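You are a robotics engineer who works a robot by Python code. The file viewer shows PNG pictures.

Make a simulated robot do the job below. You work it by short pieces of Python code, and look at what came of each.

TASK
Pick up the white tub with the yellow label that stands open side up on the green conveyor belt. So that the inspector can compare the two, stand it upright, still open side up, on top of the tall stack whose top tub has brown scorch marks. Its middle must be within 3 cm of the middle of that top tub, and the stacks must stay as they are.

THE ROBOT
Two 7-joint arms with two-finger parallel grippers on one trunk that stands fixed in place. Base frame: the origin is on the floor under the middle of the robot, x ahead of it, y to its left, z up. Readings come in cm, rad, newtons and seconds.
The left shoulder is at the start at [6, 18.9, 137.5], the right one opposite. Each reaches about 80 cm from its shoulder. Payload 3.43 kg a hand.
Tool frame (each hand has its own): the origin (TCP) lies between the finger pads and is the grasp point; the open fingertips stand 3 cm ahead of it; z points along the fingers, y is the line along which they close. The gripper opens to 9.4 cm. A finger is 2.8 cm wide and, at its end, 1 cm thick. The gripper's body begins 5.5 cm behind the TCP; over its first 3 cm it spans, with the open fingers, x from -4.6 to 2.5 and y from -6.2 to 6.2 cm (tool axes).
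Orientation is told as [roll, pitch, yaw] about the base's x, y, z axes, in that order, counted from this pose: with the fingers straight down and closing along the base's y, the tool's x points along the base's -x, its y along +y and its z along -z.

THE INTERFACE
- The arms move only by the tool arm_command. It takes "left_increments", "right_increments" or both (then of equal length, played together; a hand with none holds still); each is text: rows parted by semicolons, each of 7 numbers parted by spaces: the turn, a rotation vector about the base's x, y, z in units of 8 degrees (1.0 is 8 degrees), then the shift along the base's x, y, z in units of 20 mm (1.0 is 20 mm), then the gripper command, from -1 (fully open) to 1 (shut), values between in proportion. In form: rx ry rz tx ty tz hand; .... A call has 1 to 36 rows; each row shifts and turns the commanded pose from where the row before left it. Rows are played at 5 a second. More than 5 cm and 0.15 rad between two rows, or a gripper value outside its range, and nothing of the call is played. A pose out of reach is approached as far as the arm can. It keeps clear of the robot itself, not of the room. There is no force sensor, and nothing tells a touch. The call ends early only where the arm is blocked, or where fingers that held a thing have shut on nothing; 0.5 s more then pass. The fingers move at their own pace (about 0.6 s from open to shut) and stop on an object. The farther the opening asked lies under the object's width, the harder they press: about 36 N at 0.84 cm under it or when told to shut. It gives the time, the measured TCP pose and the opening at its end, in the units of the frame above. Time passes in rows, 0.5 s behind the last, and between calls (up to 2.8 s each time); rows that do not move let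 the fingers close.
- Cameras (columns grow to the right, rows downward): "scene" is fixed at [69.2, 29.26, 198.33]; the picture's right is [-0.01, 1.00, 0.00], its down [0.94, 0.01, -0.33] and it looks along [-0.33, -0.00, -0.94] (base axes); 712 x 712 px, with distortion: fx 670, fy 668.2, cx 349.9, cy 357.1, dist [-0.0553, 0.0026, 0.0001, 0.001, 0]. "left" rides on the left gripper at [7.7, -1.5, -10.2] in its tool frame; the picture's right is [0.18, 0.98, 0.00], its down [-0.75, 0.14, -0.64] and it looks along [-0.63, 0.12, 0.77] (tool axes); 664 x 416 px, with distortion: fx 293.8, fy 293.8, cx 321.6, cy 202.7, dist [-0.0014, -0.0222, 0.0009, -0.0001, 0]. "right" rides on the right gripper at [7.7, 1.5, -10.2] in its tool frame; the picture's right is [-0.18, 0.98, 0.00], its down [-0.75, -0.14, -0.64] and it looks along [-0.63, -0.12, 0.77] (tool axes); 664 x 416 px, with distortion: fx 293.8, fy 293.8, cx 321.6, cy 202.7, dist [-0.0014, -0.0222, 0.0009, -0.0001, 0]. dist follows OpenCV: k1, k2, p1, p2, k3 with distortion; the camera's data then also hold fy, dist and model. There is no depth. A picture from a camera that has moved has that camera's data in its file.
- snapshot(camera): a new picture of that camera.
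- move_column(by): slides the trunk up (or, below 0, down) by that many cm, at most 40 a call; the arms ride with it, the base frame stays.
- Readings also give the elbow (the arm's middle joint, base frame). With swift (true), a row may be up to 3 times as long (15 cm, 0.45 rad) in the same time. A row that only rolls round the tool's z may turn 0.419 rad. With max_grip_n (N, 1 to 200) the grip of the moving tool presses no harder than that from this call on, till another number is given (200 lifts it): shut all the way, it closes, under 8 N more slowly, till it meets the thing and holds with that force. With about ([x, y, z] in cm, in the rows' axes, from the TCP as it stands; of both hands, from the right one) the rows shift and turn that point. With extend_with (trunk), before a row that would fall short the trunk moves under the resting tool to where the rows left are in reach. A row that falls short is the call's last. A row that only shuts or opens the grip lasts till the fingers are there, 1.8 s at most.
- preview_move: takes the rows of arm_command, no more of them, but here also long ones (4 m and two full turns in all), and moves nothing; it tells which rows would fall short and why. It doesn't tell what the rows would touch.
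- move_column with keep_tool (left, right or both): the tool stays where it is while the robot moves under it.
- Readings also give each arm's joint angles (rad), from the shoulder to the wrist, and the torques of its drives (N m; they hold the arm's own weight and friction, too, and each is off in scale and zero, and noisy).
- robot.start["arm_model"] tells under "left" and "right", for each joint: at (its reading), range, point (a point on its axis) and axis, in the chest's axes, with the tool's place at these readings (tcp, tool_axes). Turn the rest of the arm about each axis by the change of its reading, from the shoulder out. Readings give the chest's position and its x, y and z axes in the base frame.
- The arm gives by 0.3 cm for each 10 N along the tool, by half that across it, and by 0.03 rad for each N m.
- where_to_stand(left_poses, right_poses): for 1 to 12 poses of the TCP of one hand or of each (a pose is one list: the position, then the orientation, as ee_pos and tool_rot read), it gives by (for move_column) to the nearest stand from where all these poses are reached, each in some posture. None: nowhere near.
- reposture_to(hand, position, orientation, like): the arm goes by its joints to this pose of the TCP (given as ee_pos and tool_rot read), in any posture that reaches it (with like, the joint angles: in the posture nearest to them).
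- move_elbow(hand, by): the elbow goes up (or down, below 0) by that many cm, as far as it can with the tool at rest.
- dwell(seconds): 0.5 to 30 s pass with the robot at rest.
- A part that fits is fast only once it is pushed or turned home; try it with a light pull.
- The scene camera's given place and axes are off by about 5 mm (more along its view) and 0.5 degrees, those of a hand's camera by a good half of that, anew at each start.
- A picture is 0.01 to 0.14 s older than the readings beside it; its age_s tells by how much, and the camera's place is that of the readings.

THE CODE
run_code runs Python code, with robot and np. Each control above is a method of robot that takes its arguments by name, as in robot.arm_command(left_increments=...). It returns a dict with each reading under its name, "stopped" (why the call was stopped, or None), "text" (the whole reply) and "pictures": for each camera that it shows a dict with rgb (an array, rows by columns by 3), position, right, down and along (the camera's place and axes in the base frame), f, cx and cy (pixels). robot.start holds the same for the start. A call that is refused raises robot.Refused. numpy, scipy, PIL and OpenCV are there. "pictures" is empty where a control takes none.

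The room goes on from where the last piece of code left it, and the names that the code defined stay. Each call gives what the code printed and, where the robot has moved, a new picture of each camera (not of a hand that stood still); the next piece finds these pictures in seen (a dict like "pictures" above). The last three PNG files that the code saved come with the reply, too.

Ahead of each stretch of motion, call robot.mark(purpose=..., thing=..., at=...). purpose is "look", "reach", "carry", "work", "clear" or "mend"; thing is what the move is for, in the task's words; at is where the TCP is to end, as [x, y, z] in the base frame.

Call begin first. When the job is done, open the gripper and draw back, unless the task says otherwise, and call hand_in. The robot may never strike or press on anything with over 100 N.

Request:
begin()

```text
The code runs in /workdir/runs/start0.
clock: 0.0
left_ee_pos: [14.21, 43.9, 134.53]
left_tool_rot: [-0.001, 0.001, 0.0]
left_finger_gap: 9.39
left_joint angles: [1.25, 0.035, -0.098, 2.316, 0.0, 0.89, -1.25]
left_joint torques: [-0.11, -5.9, -4.95, -4.91, -0.05, -0.02, -0.01]
left_elbow: [7.03, 21.97, 169.54]
right_ee_pos: [28.38, 3.36, 134.56]
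right_tool_rot: [-0.002, 0.001, 0.001]
right_finger_gap: 9.42
right_joint angles: [-0.778, 0.093, 0.08, 2.032, 0.0, 0.939, 0.778]
right_joint torques: [0.06, -9.13, -7.49, -4.0, -0.04, 0.08, 0.07]
right_elbow: [11.85, -13.61, 168.16]
trunk travel left (down, up): [-94.7, 4.3]
chest position: [-0.03, 0.17, 137.57]
chest axes: [[1.0, 0.0004, -0.0002], [-0.0004, 1.0, -0.001], [0.0002, 0.001, 1.0]]
at 0 s; pictures: scene, right, left
```

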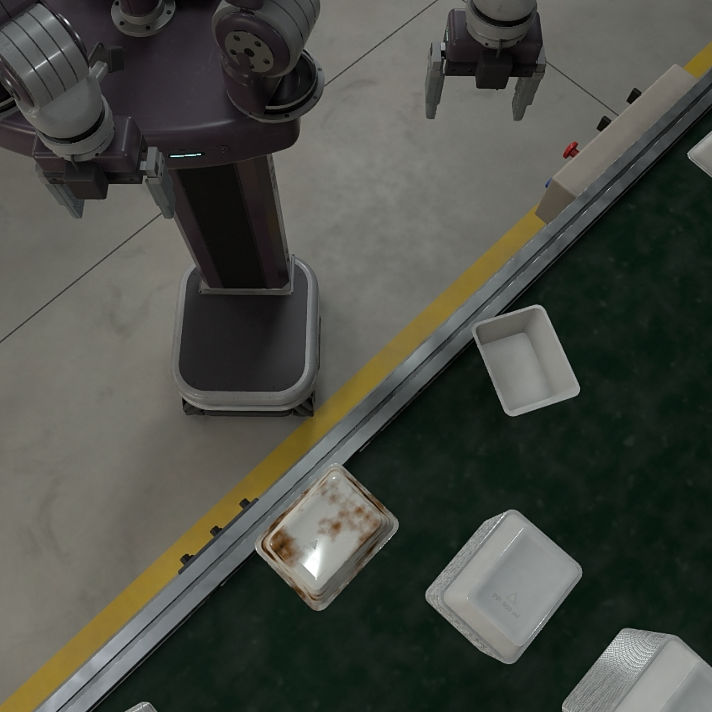

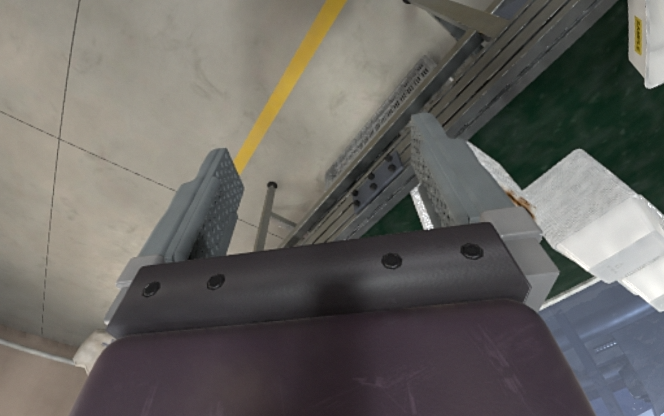

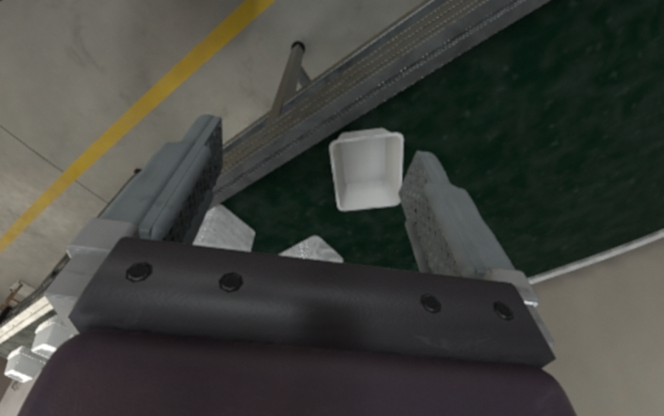

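```python
import cv2, json
from PIL import Image
S=robot.start
print(S.keys())
for k,v in S['pictures'].items():
    print(k,{a:(b if a!='rgb' else b.shape) for a,b in v.items()})
print(S['arm_model'])
def crop(p,box,s,name,gain=1.0):
    im=np.clip(p['rgb'].astype(float)*gain,0,255).astype(np.uint8)
    x0,y0,x1,y1=box
    c=cv2.resize(im[y0:y1,x0:x1],None,fx=s,fy=s,interpolation=cv2.INTER_CUBIC)
    Image.fromarray(c).save(name)
P0=S['pictures']
crop(P0['scene'],(440,280,620,440),6,'a.png',1.4)
crop(P0['scene'],(240,440,420,630),5,'b.png',1.4)
crop(P0['right'],(400,0,664,330),3,'c.png')
```

```text
dict_keys(['stopped', 'text', 'clock', 'left_ee_pos', 'left_tool_rot', 'left_finger_gap', 'left_joint angles', 'left_joint torques', 'left_elbow', 'right_ee_pos', 'right_tool_rot', 'right_finger_gap', 'right_joint angles', 'right_joint torques', 'right_elbow', 'trunk travel left (down, up)', 'chest position', 'chest axes', 'pictures', 'arm_model'])
scene {'position': array([ 69.2 ,  29.26, 198.33]), 'right': array([-0.0082,  1.    ,  0.    ]), 'down': array([ 0.9445,  0.0077, -0.3285]), 'along': array([-0.3284, -0.0027, -0.9445]), 'f': 670.0, 'cx': 349.9, 'cy': 357.1, 'fy': 668.2, 'dist': array([-0.0553,  0.0026,  0.0001,  0.001 ,  0.    ]), 'model': 'radial', 'age_s': 0.02, 'rgb': (712, 712, 3)}
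right {'position': array([ 20.62,   4.8 , 144.77]), 'right': array([ 0.1831,  0.9831, -0.0028]), 'down': array([ 0.7547, -0.1387,  0.6413]), 'along': array([ 0.6301, -0.1196, -0.7672]), 'f': 293.8, 'cx': 321.6, 'cy': 202.7, 'fy': 293.8, 'dist': array([-0.0014, -0.0222,  0.0009, -0.0001,  0.    ]), 'model': 'radial', 'age_s': 0.037, 'rgb': (416, 664, 3)}
left {'position': array([  6.49,  42.51, 144.67]), 'right': array([-0.186 ,  0.9825, -0.0017]), 'down': array([0.7542, 0.1438, 0.6407]), 'along': array([ 0.6298,  0.1179, -0.7677]), 'f': 293.8, 'cx': 321.6, 'cy': 202.7, 'fy': 293.8, 'dist': array([-0.0014, -0.0222,  0.0009, -0.0001,  0.    ]), 'model': 'radial', 'age_s': 0.024, 'rgb': (416, 664, 3)}
{'left': {'at': [1.24983, 0.03421, -0.09809, 2.31553, -0.00017, 0.89012, -1.24966], 'range': [[-2.25147, 2.25147], [-0.31416, 2.70526], [-0.45379, 1.65806], [0.03491, 2.56563], [-2.86234, 2.86234], [-2.00713, 0.95993], [-3.00197, 3.00197]], 'point': [[5.97, 18.75, -9.94], [5.97, 18.74, 0.06], [6.14, 19.24, 15.93], [6.91, 21.54, 32.0], [9.72, 30.0, 29.25], [14.23, 43.57, 17.69], [14.23, 43.58, 10.69]], 'axis': [[-0.0002, -0.001, 1.0], [-0.9489, 0.3155, 0.0001], [-0.9489, 0.3155, 0.0001], [-0.9489, 0.3155, 0.0001], [-0.2453, -0.738, 0.6286], [-0.9489, 0.3156, 0.0003], [0.0001, -0.0009, 1.0]], 'slides': [False, False, False, False, False, False, False], 'tcp': [14.23, 43.59, -2.81], 'tool_axes': [[-1.0, -0.0001, 0.0001], [-0.0001, 1.0, 0.0009], [-0.0001, 0.0009, -1.0]]}, 'right': {'at': [-0.77894, 0.09198, 0.07959, 2.03156, 0.0, 0.93846, 0.77842], 'range': [[-2.25147, 2.25147], [-0.31416, 2.70526], [-0.45379, 1.65806], [0.03491, 2.56563], [-2.86234, 2.86234], [-2.00713, 0.95993], [-3.00197, 3.00197]], 'point': [[5.97, -19.02, -9.98], [5.97, -19.03, 0.02], [7.01, -18.02, 15.83], [11.36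, -13.73, 30.89], [17.79, -7.38, 28.58], [28.35, 3.05, 17.72], [28.36, 3.06, 10.72]], 'axis': [[0.0002, 0.001, -1.0], [-0.7025, 0.7117, 0.0006], [-0.7025, 0.7117, 0.0006], [-0.7025, 0.7117, 0.0006], [0.5742, 0.5673, -0.5903], [-0.7025, 0.7117, 0.0006], [0.0002, 0.001, -1.0]], 'slides': [False, False, False, False, False, False, False], 'tcp': [28.36, 3.07, -2.78], 'tool_axes': [[-1.0, -0.0005, -0.0002], [-0.0005, 1.0, 0.001], [0.0002, 0.001, -1.0]]}}
at 0 s; pictures: a.png, b.png, c.png
```

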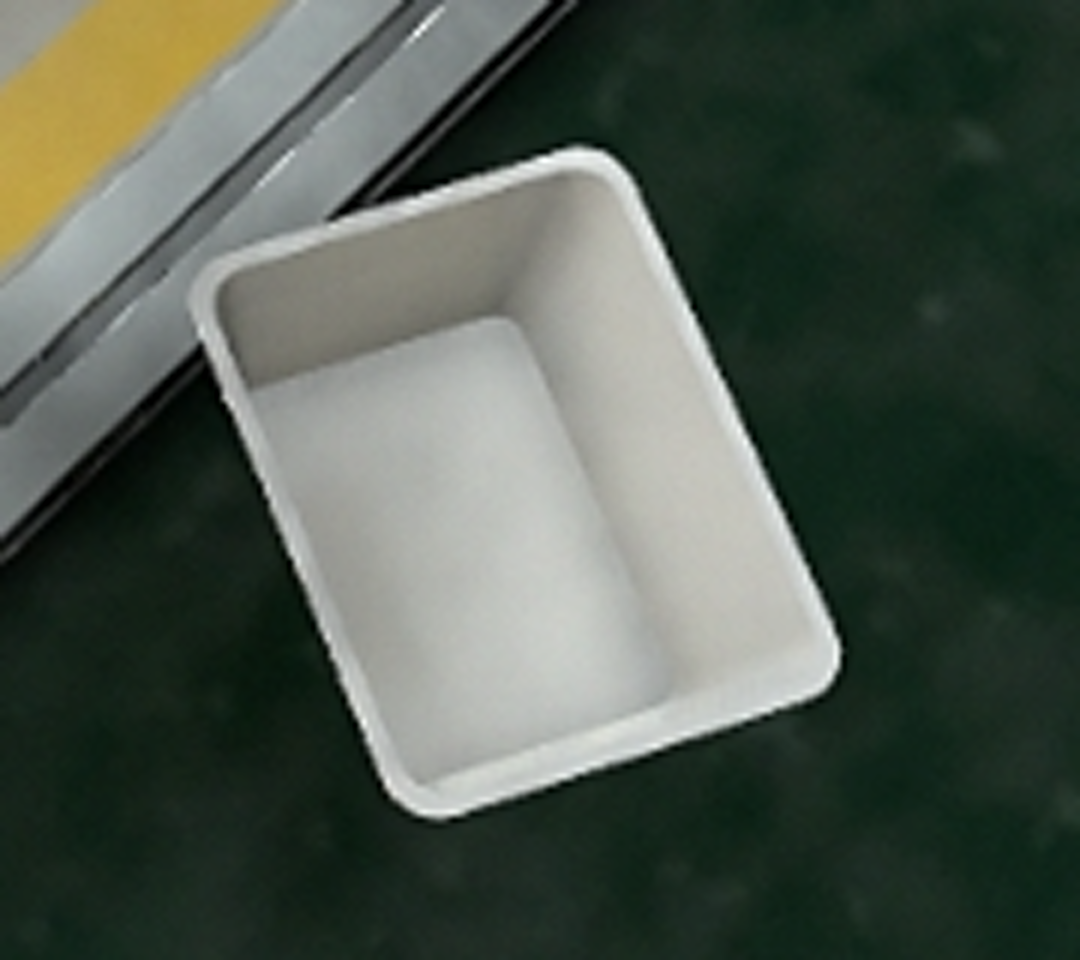

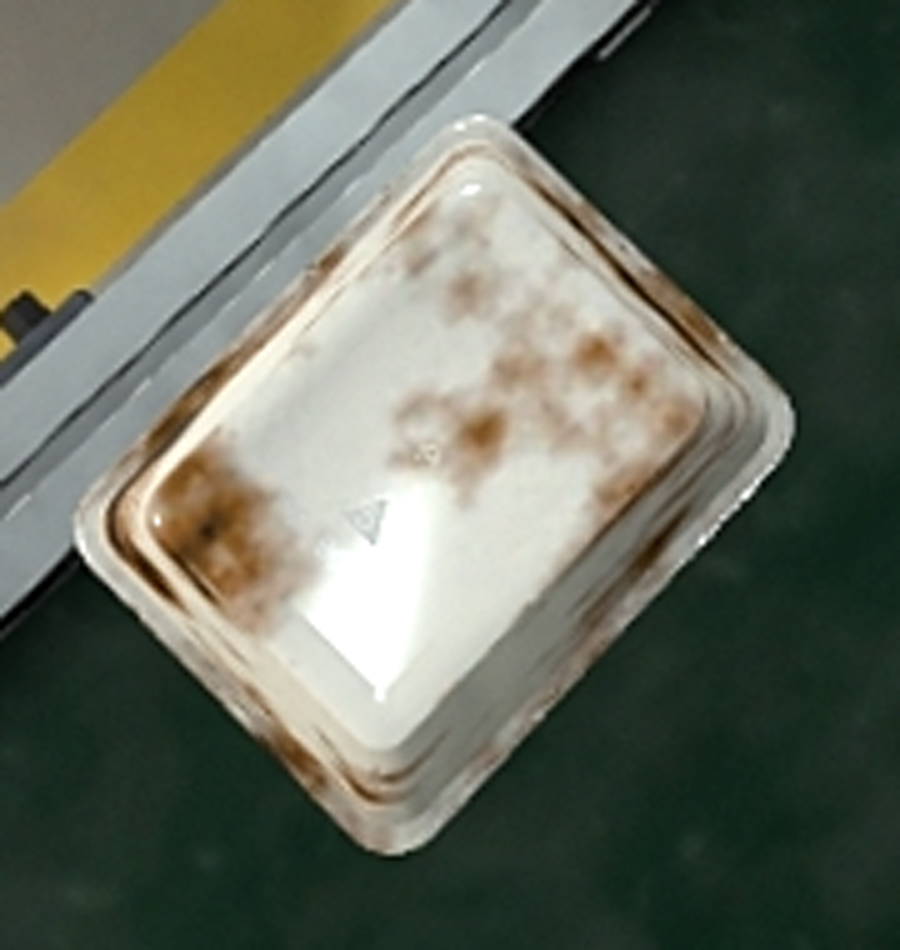

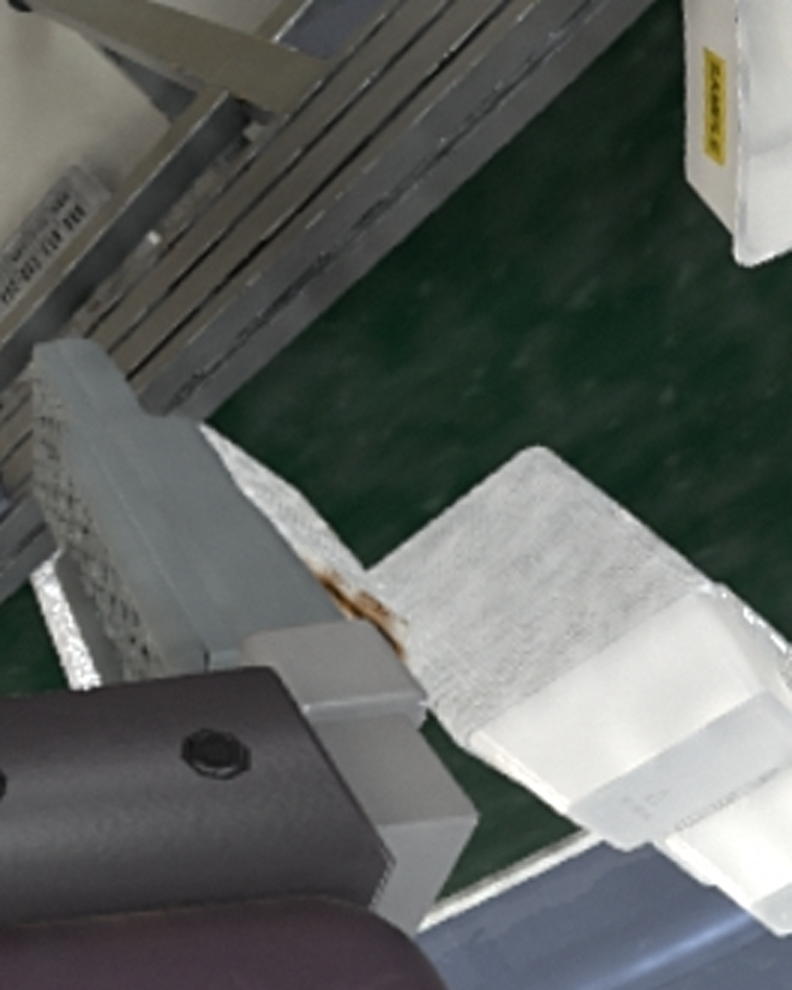

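```python
def Kd(p): return np.array([[p['f'],0,p['cx']],[0,p.get('fy',p['f']),p['cy']],[0,0,1.]]), np.array(p.get('dist',np.zeros(5)),float)
def Rc(p): return np.array([p['right'],p['down'],p['along']],float)
def ray(p,uv):
    K,d=Kd(p)
    n=cv2.undistortPointsIter(np.array([[uv]],float),K,d,None,None,(cv2.TERM_CRITERIA_COUNT|cv2.TERM_CRITERIA_EPS,100,1e-10))[0,0]
    v=Rc(p).T@np.array([n[0],n[1],1.]); return np.array(p['position'],float), v/np.linalg.norm(v)
def proj(p,X):
    X=np.atleast_2d(np.array(X,float)); K,d=Kd(p)
    Xc=(X-p['position'])@Rc(p).T
    return cv2.projectPoints(Xc,np.zeros(3),np.zeros(3),K,d)[0][:,0]
def atz(p,uv,z):
    o,v=ray(p,uv); return o+v*(z-o[2])/v[2]
def tri(obs):
    A=np.zeros((3,3));b=np.zeros(3)
    for p,uv in obs:
        o,v=ray(p,uv);M=np.eye(3)-np.outer(v,v);A+=M;b+=M@o
    X=np.linalg.solve(A,b)
    return X,[np.round(proj(p,X)[0]-uv,1) for p,uv in obs]
np.set_printoptions(precision=2,suppress=True)
crop(P0['left'],(310,110,430,230),8,'a.png',1.3)
crop(P0['right'],(604,0,664,110),9,'b.png',1.0)
crop(P0['left'],(170,180,370,290),6,'c.png',1.3)
```

```text
at 0 s; pictures: a.png, b.png, c.png
```

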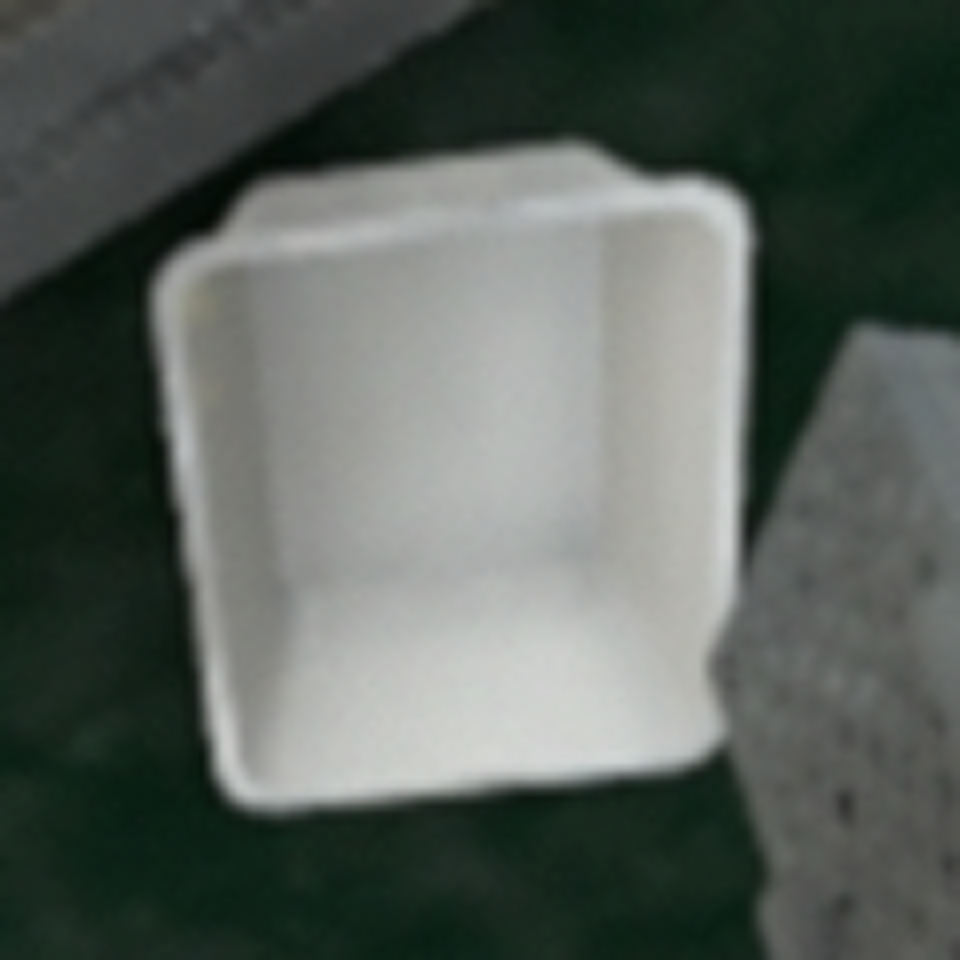

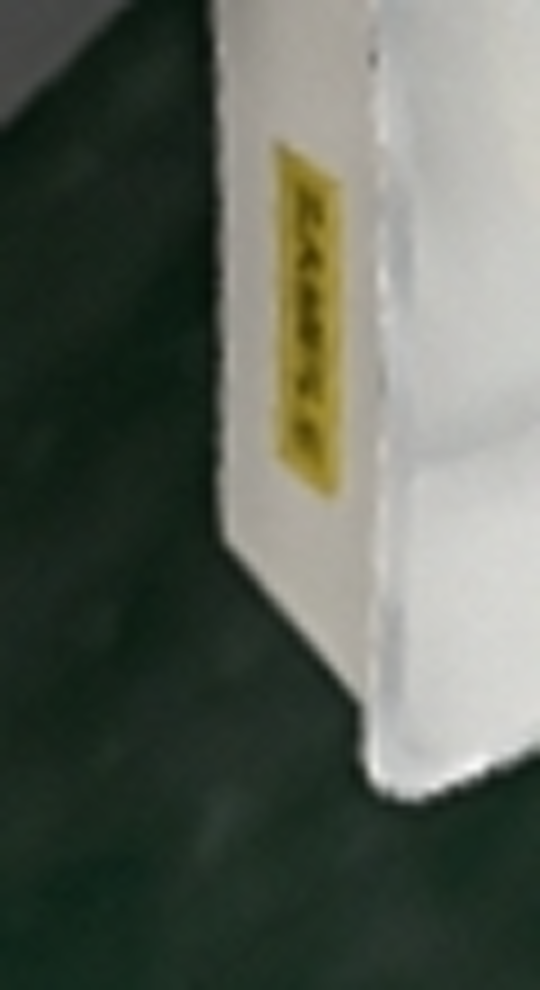

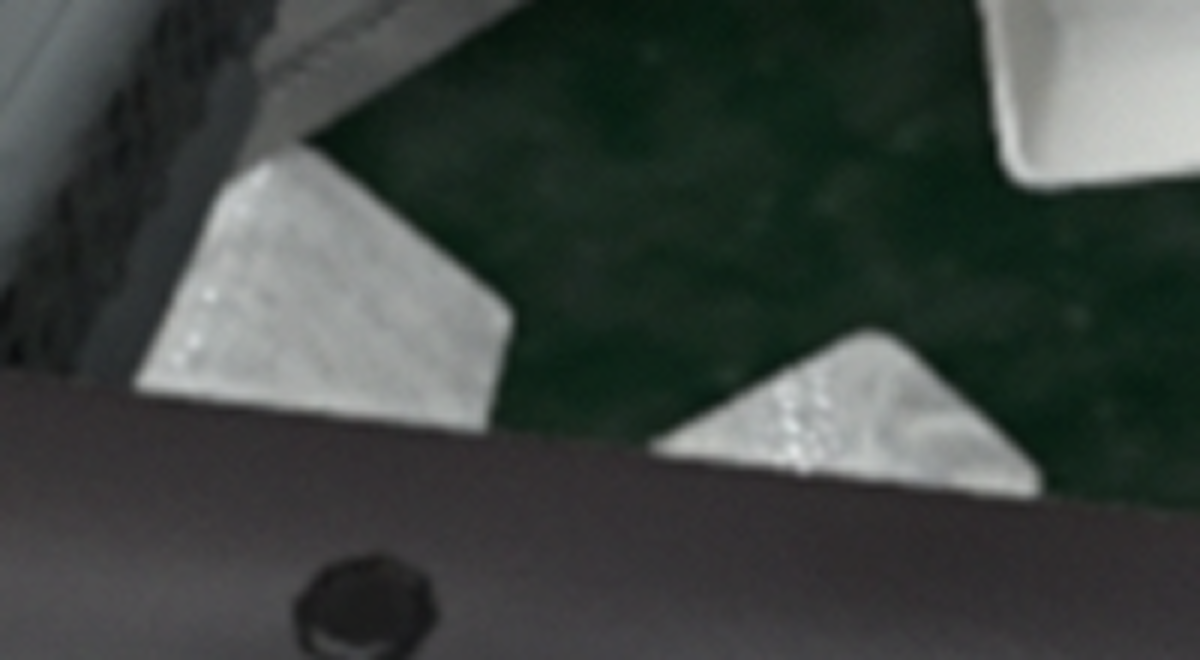

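```python
def uc(x0,y0,s): return lambda X,Y: np.array([x0+(X+.5)/s-.5,y0+(Y+.5)/s-.5])
sa=uc(440,280,6); la=uc(310,110,8)
sc=[(172,268),(615,129),(860,680),(407,837)]
lc=[(143,248),(755,165),(734,767),(220,820)]
C=[]
for a,b in zip(sc,lc):
    X,e=tri([(P0['scene'],sa(*a)),(P0['left'],la(*b))]);C.append(X);print(X,e,proj(P0['right'],X))
C=np.array(C)
for i in range(4):
    d=C[(i+1)%4]-C[i];print(np.linalg.norm(d),np.degrees(np.arctan2(d[1],d[0])))
print(C.mean(0))
rb=uc(604,0,9)
print('right corner',rb(362,815), tri([(P0['scene'],sa(*sc[3])),(P0['left'],la(*lc[3])),(P0['right'],rb(362,820))]))
# bottom corners
print('bottom BL',tri([(P0['left'],la(285,595)),(P0['right'],rb(222,540))]))
print('bottom TR',tri([(P0['left'],la(595,138)),(P0['scene'],sa(515,310))]))
print('bottom BR',tri([(P0['left'],la(600,560)),(P0['scene'],sa(685,700))]))
crop(P0['scene'],(400,480,712,712),4,'a.png',1.4)
crop(P0['scene'],(512,20,712,240),4,'b.png',1.4)
crop(P0['right'],(400,120,580,260),7,'c.png')
```

```text
[ 29.43  47.7  100.23] [array([0.5, 0. ]), array([-0.4, -0.1])] [[650.38  -5.38]]
[ 25.28  59.72 100.17] [array([-0.1,  0.1]), array([0.1, 0. ])] [[620.76  25.8 ]]
[ 40.6   64.82 100.29] [array([ 1. , -0.2]), array([-0.7, -0.2])] [[702.97  71.21]]
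[ 44.8   52.83 100.21] [array([0.3, 0. ]), array([-0.2, -0. ])] [[649.96  95.31]]
12.717183638555051 109.05771542597905
16.15344896608758 18.40091010201948
12.70314601198364 -70.71754425401781
16.20269340361081 -161.54649982864768
[ 35.03  56.27 100.22]
right corner [643.78  90.11] (array([44.74, 52.82, 99.47]), [array([-0.9,  0.8]), array([-0.3, -2.6]), array([2.8, 2.5])])
bottom BL (array([42.2 , 54.29, 92.67]), [array([-0.5, -2.8]), array([1.7, 3.3])])
bottom TR (array([28.02, 58.33, 93.82]), [array([0.3, 0.1]), array([-0.4,  0.1])])
bottom BR (array([39.37, 62.15, 93.92]), [array([-0.1, -0. ]), array([0.2, 0. ])])
at 0 s; pictures: a.png, b.png, c.png
```

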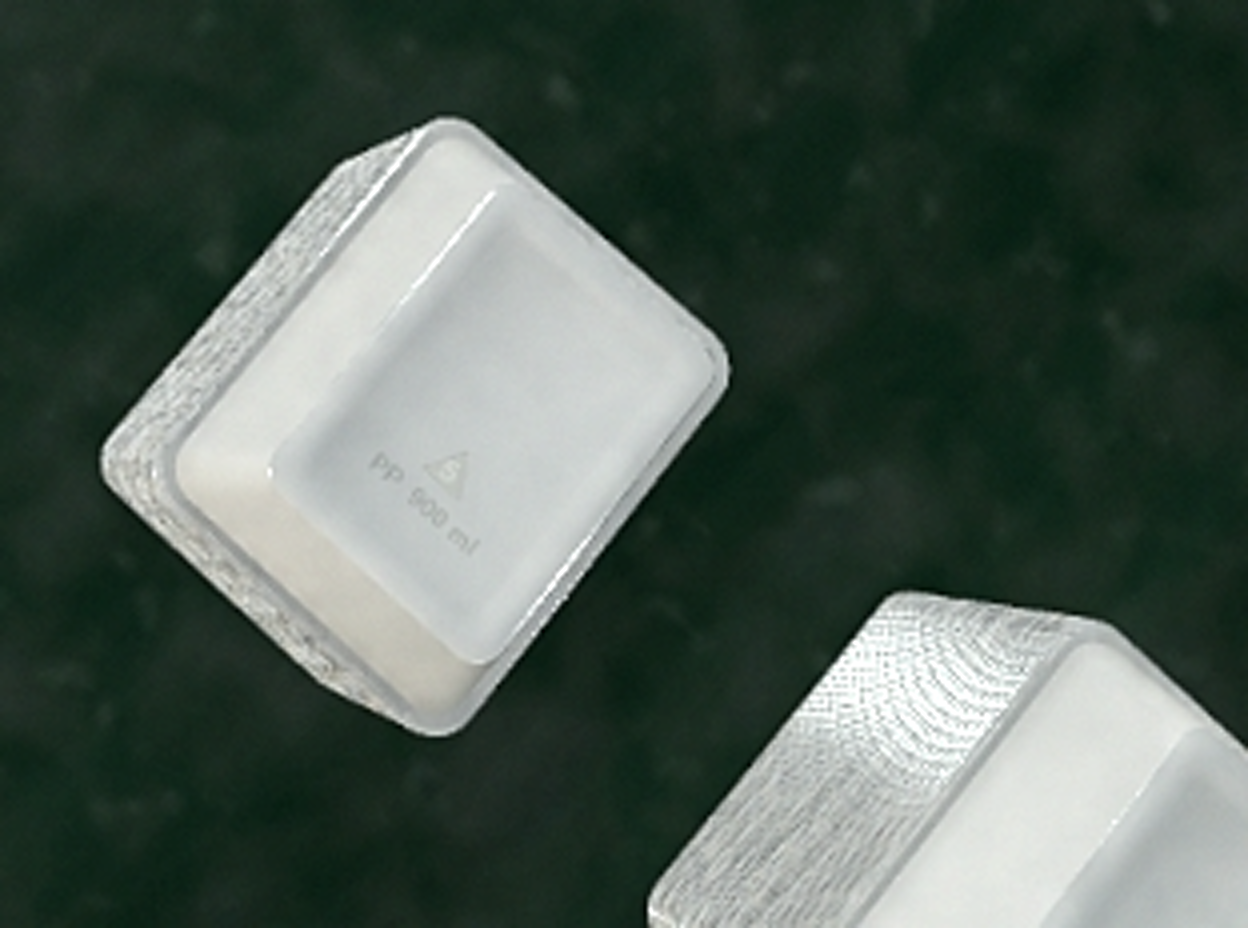

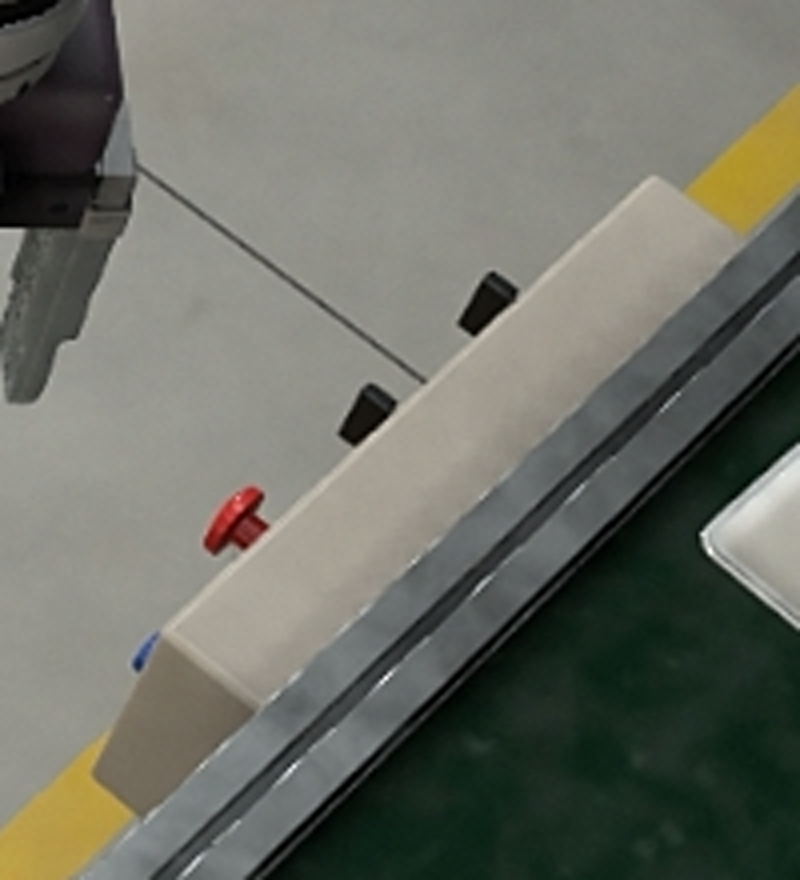

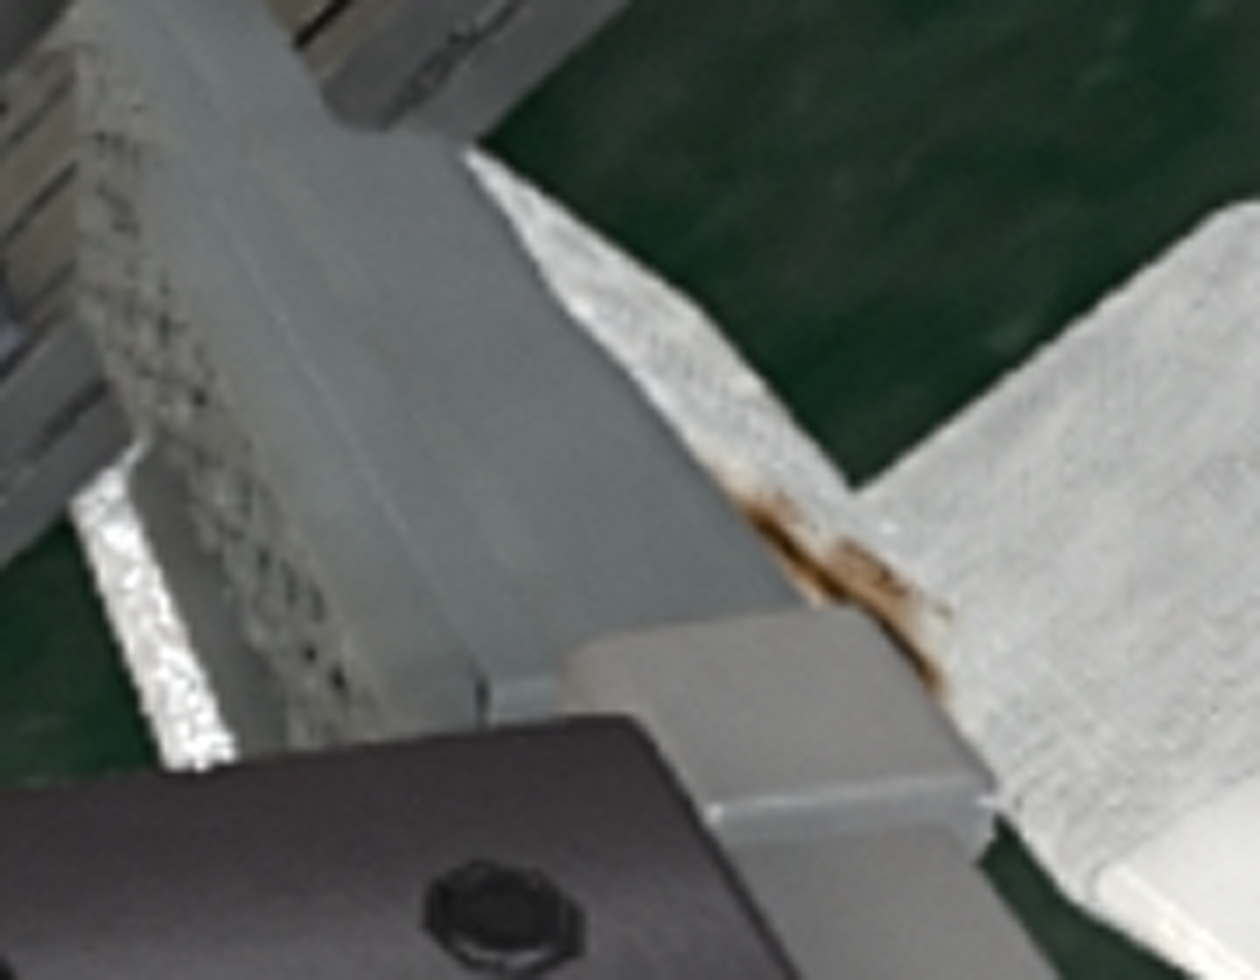

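```python
sb=uc(240,440,5)
rim=[(480,97),(812,422),(392,881),(56,530)]
top=[(478,165),(720,405),(385,765),(135,520)]
def quad(p,pts,z):
    Q=np.array([atz(p,u,z) for u in pts]);D=np.roll(Q,-1,0)-Q
    return Q,np.linalg.norm(D,axis=1),np.degrees(np.arctan2(D[:,1],D[:,0]))
for z in (106,108,110,112,114,116):
    Q,l,a=quad(P0['scene'],[sb(*r) for r in rim],z);print('rim',z,Q.mean(0),l,a)
for z in (112,114,116,118,120,122):
    Q,l,a=quad(P0['scene'],[sb(*r) for r in top],z);print('top',z,Q.mean(0),l,a)
s2=uc(400,480,4)
rim2=[(445,97),(748,365),(440,757),(140,470)]
top2=[(503,175),(722,375),(482,678),(258,468)]
for z in (106,108,110,112,114,116):
    Q,l,a=quad(P0['scene'],[s2(*r) for r in rim2],z);print('rim2',z,Q.mean(0),l,a)
for z in (112,114,116,118,120,122):
    Q,l,a=quad(P0['scene'],[s2(*r) for r in top2],z);print('top2',z,Q.mean(0),l,a)
rc=uc(400,0,3)
print('st2 top left corner',tri([(P0['scene'],s2(268,468)),(P0['right'],rc(568,812))]))
print('st2 top top corner',tri([(P0['scene'],s2(503,185)),(P0['right'],rc(768,692))]))
print('st2 rim left corner',tri([(P0['scene'],s2(160,470)),(P0['right'],rc(465,738))]))
lc_=uc(170,180,6)
print('st2 base top corner',tri([(P0['left'],lc_(875,330)),(P0['right'],rc(537,447)),(P0['scene'],s2(345,162))]))
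r3=uc(400,120,7)
print('st1 base right corner',tri([(P0['left'],lc_(512,315)),(P0['right'],r3(695,300))]))
for z in (92.5,93.5): print(atz(P0['left'],lc_(295,145),z),atz(P0['left'],lc_(512,315),z),atz(P0['right'],r3(72,500),z))
```

```text
rim 106 [ 62.42  26.11 106.  ] [12.62 16.18 12.69 16.26] [  45.92  -43.13 -133.73  136.62]
rim 108 [ 62.56  26.18 108.  ] [12.35 15.83 12.42 15.9 ] [  45.92  -43.13 -133.73  136.62]
rim 110 [ 62.71  26.25 110.  ] [12.08 15.48 12.14 15.55] [  45.92  -43.13 -133.73  136.62]
rim 112 [ 62.86  26.31 112.  ] [11.8  15.13 11.87 15.2 ] [  45.92  -43.13 -133.73  136.62]
rim 114 [ 63.    26.38 114.  ] [11.53 14.78 11.59 14.85] [  45.92  -43.13 -133.73  136.62]
rim 116 [ 63.15  26.45 116.  ] [11.26 14.43 11.32 14.5 ] [  45.92  -43.13 -133.73  136.62]
top 112 [ 62.46  26.16 112.  ] [ 8.65 12.03  8.61 12.35] [  45.74  -43.32 -132.17  136.84]
top 114 [ 62.62  26.24 114.  ] [ 8.45 11.75  8.41 12.06] [  45.74  -43.32 -132.17  136.84]
top 116 [ 62.77  26.31 116.  ] [ 8.24 11.48  8.21 11.78] [  45.74  -43.32 -132.17  136.84]
top 118 [ 62.93  26.38 118.  ] [ 8.04 11.2   8.01 11.49] [  45.74  -43.32 -132.17  136.84]
top 120 [ 63.08  26.45 120.  ] [ 7.84 10.92  7.81 11.2 ] [  45.74  -43.32 -132.17  136.84]
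top 122 [ 63.24  26.52 122.  ] [ 7.64 10.64  7.61 10.92] [  45.74  -43.32 -132.17  136.84]
rim2 106 [ 68.6   50.42 106.  ] [13.   16.33 12.76 16.23] [  47.3   -42.41 -133.17  138.43]
rim2 108 [ 68.61  49.96 108.  ] [12.72 15.98 12.48 15.88] [  47.3   -42.41 -133.17  138.43]
rim2 110 [ 68.62  49.5  110.  ] [12.43 15.62 12.21 15.53] [  47.3   -42.41 -133.17  138.43]
rim2 112 [ 68.64  49.04 112.  ] [12.15 15.27 11.93 15.17] [  47.3   -42.41 -133.17  138.43]
rim2 114 [ 68.65  48.59 114.  ] [11.87 14.92 11.65 14.82] [  47.3   -42.41 -133.17  138.43]
rim2 116 [ 68.66  48.13 116.  ] [11.59 14.56 11.38 14.47] [  47.3   -42.41 -133.17  138.43]
top2 112 [ 68.75  50.5  112.  ] [ 8.84 11.91  8.85 12.02] [  46.4   -42.59 -132.91  137.37]
top2 114 [ 68.76  50.01 114.  ] [ 8.64 11.63  8.65 11.74] [  46.4   -42.59 -132.91  137.37]
top2 116 [ 68.77  49.52 116.  ] [ 8.43 11.36  8.44 11.46] [  46.4   -42.59 -132.91  137.37]
top2 118 [ 68.78  49.03 118.  ] [ 8.23 11.08  8.24 11.18] [  46.4   -42.59 -132.91  137.37]
top2 120 [ 68.79  48.54 120.  ] [ 8.02 10.81  8.03 10.9 ] [  46.4   -42.59 -132.91  137.37]
top2 122 [ 68.8   48.04 122.  ] [ 7.82 10.53  7.83 10.63] [  46.4   -42.59 -132.91  137.37]
st2 top left corner (array([ 70.11,  43.32, 113.37]), [array([ 0.2, -0.1]), array([-0.2,  0.1])])
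st2 top top corner (array([ 61.68,  51.06, 113.26]), [array([ 0.4, -0.3]), array([-0.4,  0.2])])
st2 rim left corner (array([ 70.22,  40.91, 107.09]), [array([ 0.5, -0.3]), array([-0.5,  0.2])])
st2 base top corner (array([59.  , 50.49, 92.93]), [array([-1.1, -1.6]), array([0.2, 1.8]), array([ 2.2, -0.4])])
st1 base right corner (array([60.48, 35.59, 92.61]), [array([-0.6, -3.8]), array([2.3, 4. ])])
[54.07 27.12 92.5 ] [61.93 35.78 92.5 ] [63.76 16.75 92.5 ]
[53.16 27.41 93.5 ] [60.87 35.91 93.5 ] [62.93 16.52 93.5 ]
at 0 s; pictures: none, as the robot has not moved
```

```python
from scipy.spatial.transform import Rotation as Rot, Slerp
from scipy.interpolate import CubicSpline
R0=np.diag([-1.,1,-1])
def Rt(rpy): return Rot.from_euler('xyz',rpy).as_matrix()@R0
def rpy(R): return Rot.from_matrix(R@R0.T).as_euler('xyz')
for z in (93,95,97):
    print(z,'scene',atz(P0['scene'],(495,315),z),atz(P0['scene'],(343,463),z),'left',atz(P0['left'],(372,110),z),atz(P0['left'],(221,203),z),'right',atz(P0['right'],(617,0),z),atz(P0['right'],(469,140),z))
tubc=np.array([35.03,56.27,100.2]); th=np.radians(18.7); tilt=np.radians(13.5)
def grasp_pose(c,th,depth=1.0):
    o=[tilt,0,th];R=Rt(o);n=np.array([-np.sin(th),np.cos(th),0])
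    return c-6.05*n+depth*R[:,2],o
g,og=grasp_pose(tubc,th); pre=g-9*Rt(og)[:,2]
pl,op=grasp_pose(np.array([62.5,26.2,119.8]),np.radians(-43.3))
print(g,pre,pl)
r=robot.where_to_stand(left_poses=[list(pre)+og,list(g)+og,list(g+[0,0,22])+og,list(pl+[0,0,5])+op,list(pl)+op,list(pl-12*Rt(op)[:,2])+op]);print(r['text'])
def rows_from(p0,Ra,poses):
    out=[];p=np.array(p0,float);R=Ra
    for q,Rq,gr in poses:
        w=Rot.from_matrix(Rq@R.T).as_rotvec();d=q-p
        assert np.linalg.norm(w)<0.15 and np.linalg.norm(d)<5,(w,d)
        out.append(' '.join('%.4f'%x for x in list(w/np.radians(8))+list(d/2)+[gr]));p=q;R=Rq
    return '; '.join(out)
def ease(t): return 0.5-0.5*np.cos(np.pi*np.clip(t,0,1))
def bez(pts,t):
    pts=[np.array(p,float) for p in pts]
    while len(pts)>1: pts=[a+(b-a)*t for a,b in zip(pts[:-1],pts[1:])]
    return pts[0]
def slerp(Ra,Rb,t): return Rot.from_rotvec(Rot.from_matrix(Rb@Ra.T).as_rotvec()*t).as_matrix()@Ra
def gap2cmd(w): return 1-2*w/9.4
p0=np.array(S['left_ee_pos']);Ra=Rt(S['left_tool_rot'])
N=15
poses=[(bez([p0,pre-10*Rt(og)[:,2],pre],ease(i/N)),slerp(Ra,Rt(og),ease(i/N)),-1+(gap2cmd(4.5)+1)*min(1,i/10)) for i in range(1,N+1)]
rows1=rows_from(p0,Ra,poses)
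print(robot.preview_move(left_increments=rows1)['text'])
```

```text
93 scene [24.75 53.64 93.  ] [50.34 28.01 93.  ] left [25.63 55.35 93.  ] [53.28 27.78 93.  ] right [31.71 48.24 93.  ] [52.65 27.93 93.  ]
95 scene [25.59 53.18 95.  ] [50.7  28.03 95.  ] left [24.89 54.86 95.  ] [51.47 28.35 95.  ] right [31.28 46.56 95.  ] [51.41 27.04 95.  ]
97 scene [26.44 52.72 97.  ] [51.06 28.06 97.  ] left [24.15 54.36 97.  ] [49.66 28.92 97.  ] right [30.85 44.88 97.  ] [50.17 26.14 97.  ]
[36.89 50.76 99.23] [ 37.57  48.77 107.98] [ 58.51  21.97 118.83]
by: 0.0
every row is in reach
at 0 s; pictures: scene
```

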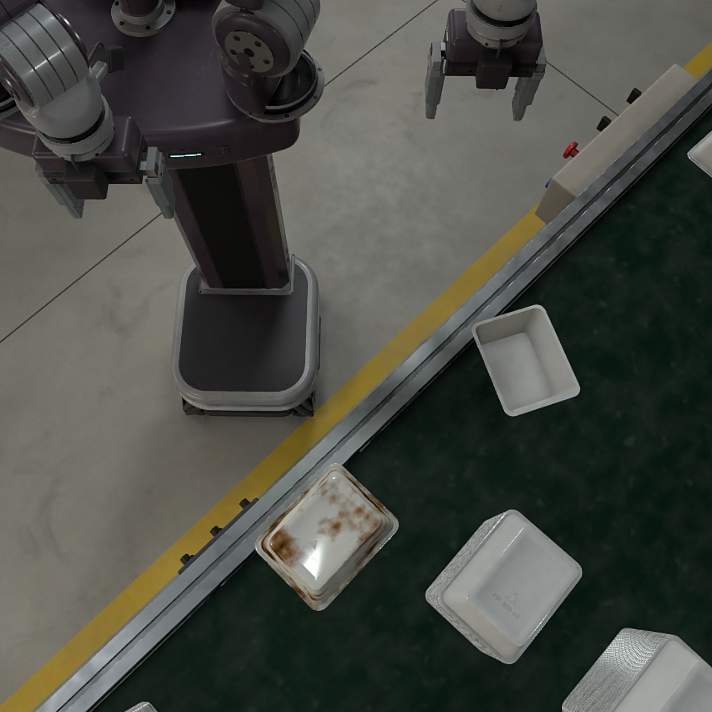

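```python
robot.mark(purpose='reach',thing='white tub with the yellow label',at=[float(x) for x in g])
r1=robot.arm_command(left_increments=rows1);print(r1['text'])
```

```text
clock: 4.0
left_ee_pos: [37.46, 48.54, 108.05]
left_tool_rot: [0.231, 0.003, 0.324]
left_finger_gap: 4.51
left_joint angles: [0.649, 0.885, 0.202, 1.667, -0.632, 0.38, 0.262]
left_joint torques: [-0.32, -14.78, -7.45, -2.87, -0.14, 0.06, -0.01]
left_elbow: [28.4, 36.17, 151.76]
right_ee_pos: [28.5, 3.36, 134.64]
right_tool_rot: [-0.002, 0.003, 0.001]
right_finger_gap: 9.42
right_joint angles: [-0.778, 0.091, 0.08, 2.033, 0.0, 0.939, 0.778]
right_joint torques: [0.07, -9.22, -7.32, -4.27, 0.0, 0.04, 0.07]
right_elbow: [11.85, -13.61, 168.16]
left joints allow a turn about the tool's z of: [3.316, -2.793]
trunk travel left (down, up): [-94.7, 4.3]
chest position: [0.17, 0.23, 137.34]
chest axes: [[1.0, 0.0, -0.0012], [0.0, 1.0, -0.0014], [0.0012, 0.0014, 1.0]]
at 4 s; pictures: scene, left
```

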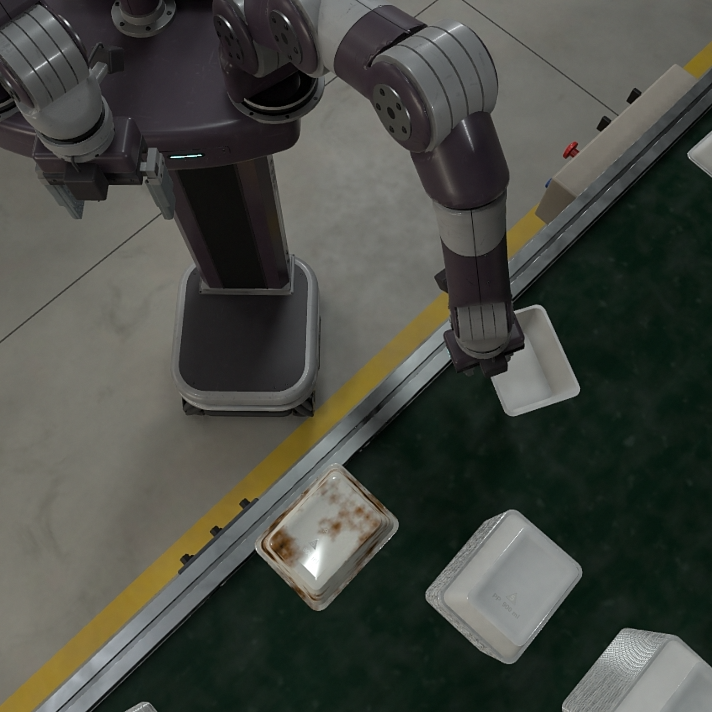

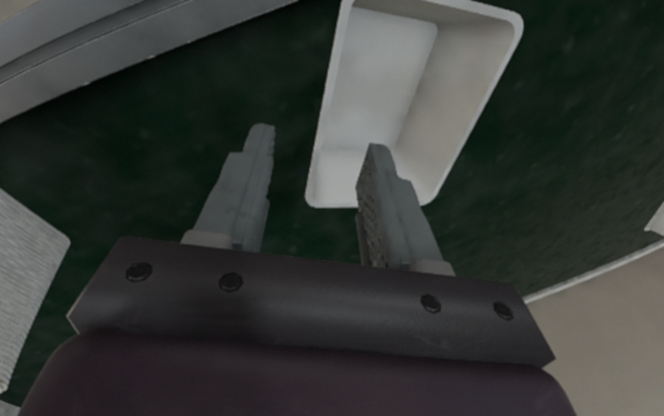

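```python
P1=dict(seen)
def rrect(a,b,r,n=6,m=12):
    pts=[]
    cs=[(a-r,b-r,0),(-a+r,b-r,90),(-a+r,-b+r,180),(a-r,-b+r,270)]
    for i,(x,y,t) in enumerate(cs):
        arc=[np.array([x+r*np.cos(np.radians(t+s)),y+r*np.sin(np.radians(t+s)),0]) for s in np.linspace(0,90,n)]
        x2,y2,t2=cs[(i+1)%4];nx=np.array([x2+r*np.cos(np.radians(t2)),y2+r*np.sin(np.radians(t2)),0])
        pts+=arc+[arc[-1]+(nx-arc[-1])*k/m for k in range(1,m)]
    return np.array(pts)
def overlay(p,curves,box,s,name,gain=1.3):
    im=np.clip(p['rgb'].astype(float)*gain,0,255).astype(np.uint8);x0,y0,x1,y1=box
    c=cv2.resize(im[y0:y1,x0:x1],None,fx=s,fy=s,interpolation=cv2.INTER_CUBIC)
    for X,col in curves:
        u=(proj(p,X)-[x0,y0]+.5)*s-.5
        cv2.polylines(c,[np.round(u).astype(np.int32)],True,col,1,cv2.LINE_AA)
    Image.fromarray(c).save(name)
Rz=lambda t:Rot.from_euler('z',t).as_matrix()
rimM=rrect(8.09,6.35,1.2);botM=rrect(6.0,4.2,0.6)
overlay(P1['left'],[(rimM@Rz(th).T+tubc,(255,0,0)),(botM@Rz(th).T+tubc-[0,0,6.35],(0,0,255))],(230,0,550,230),4,'a.png')
crop(P1['left'],(230,0,550,230),4,'b.png',1.3)
```

```text
at 4 s; pictures: a.png, b.png
```

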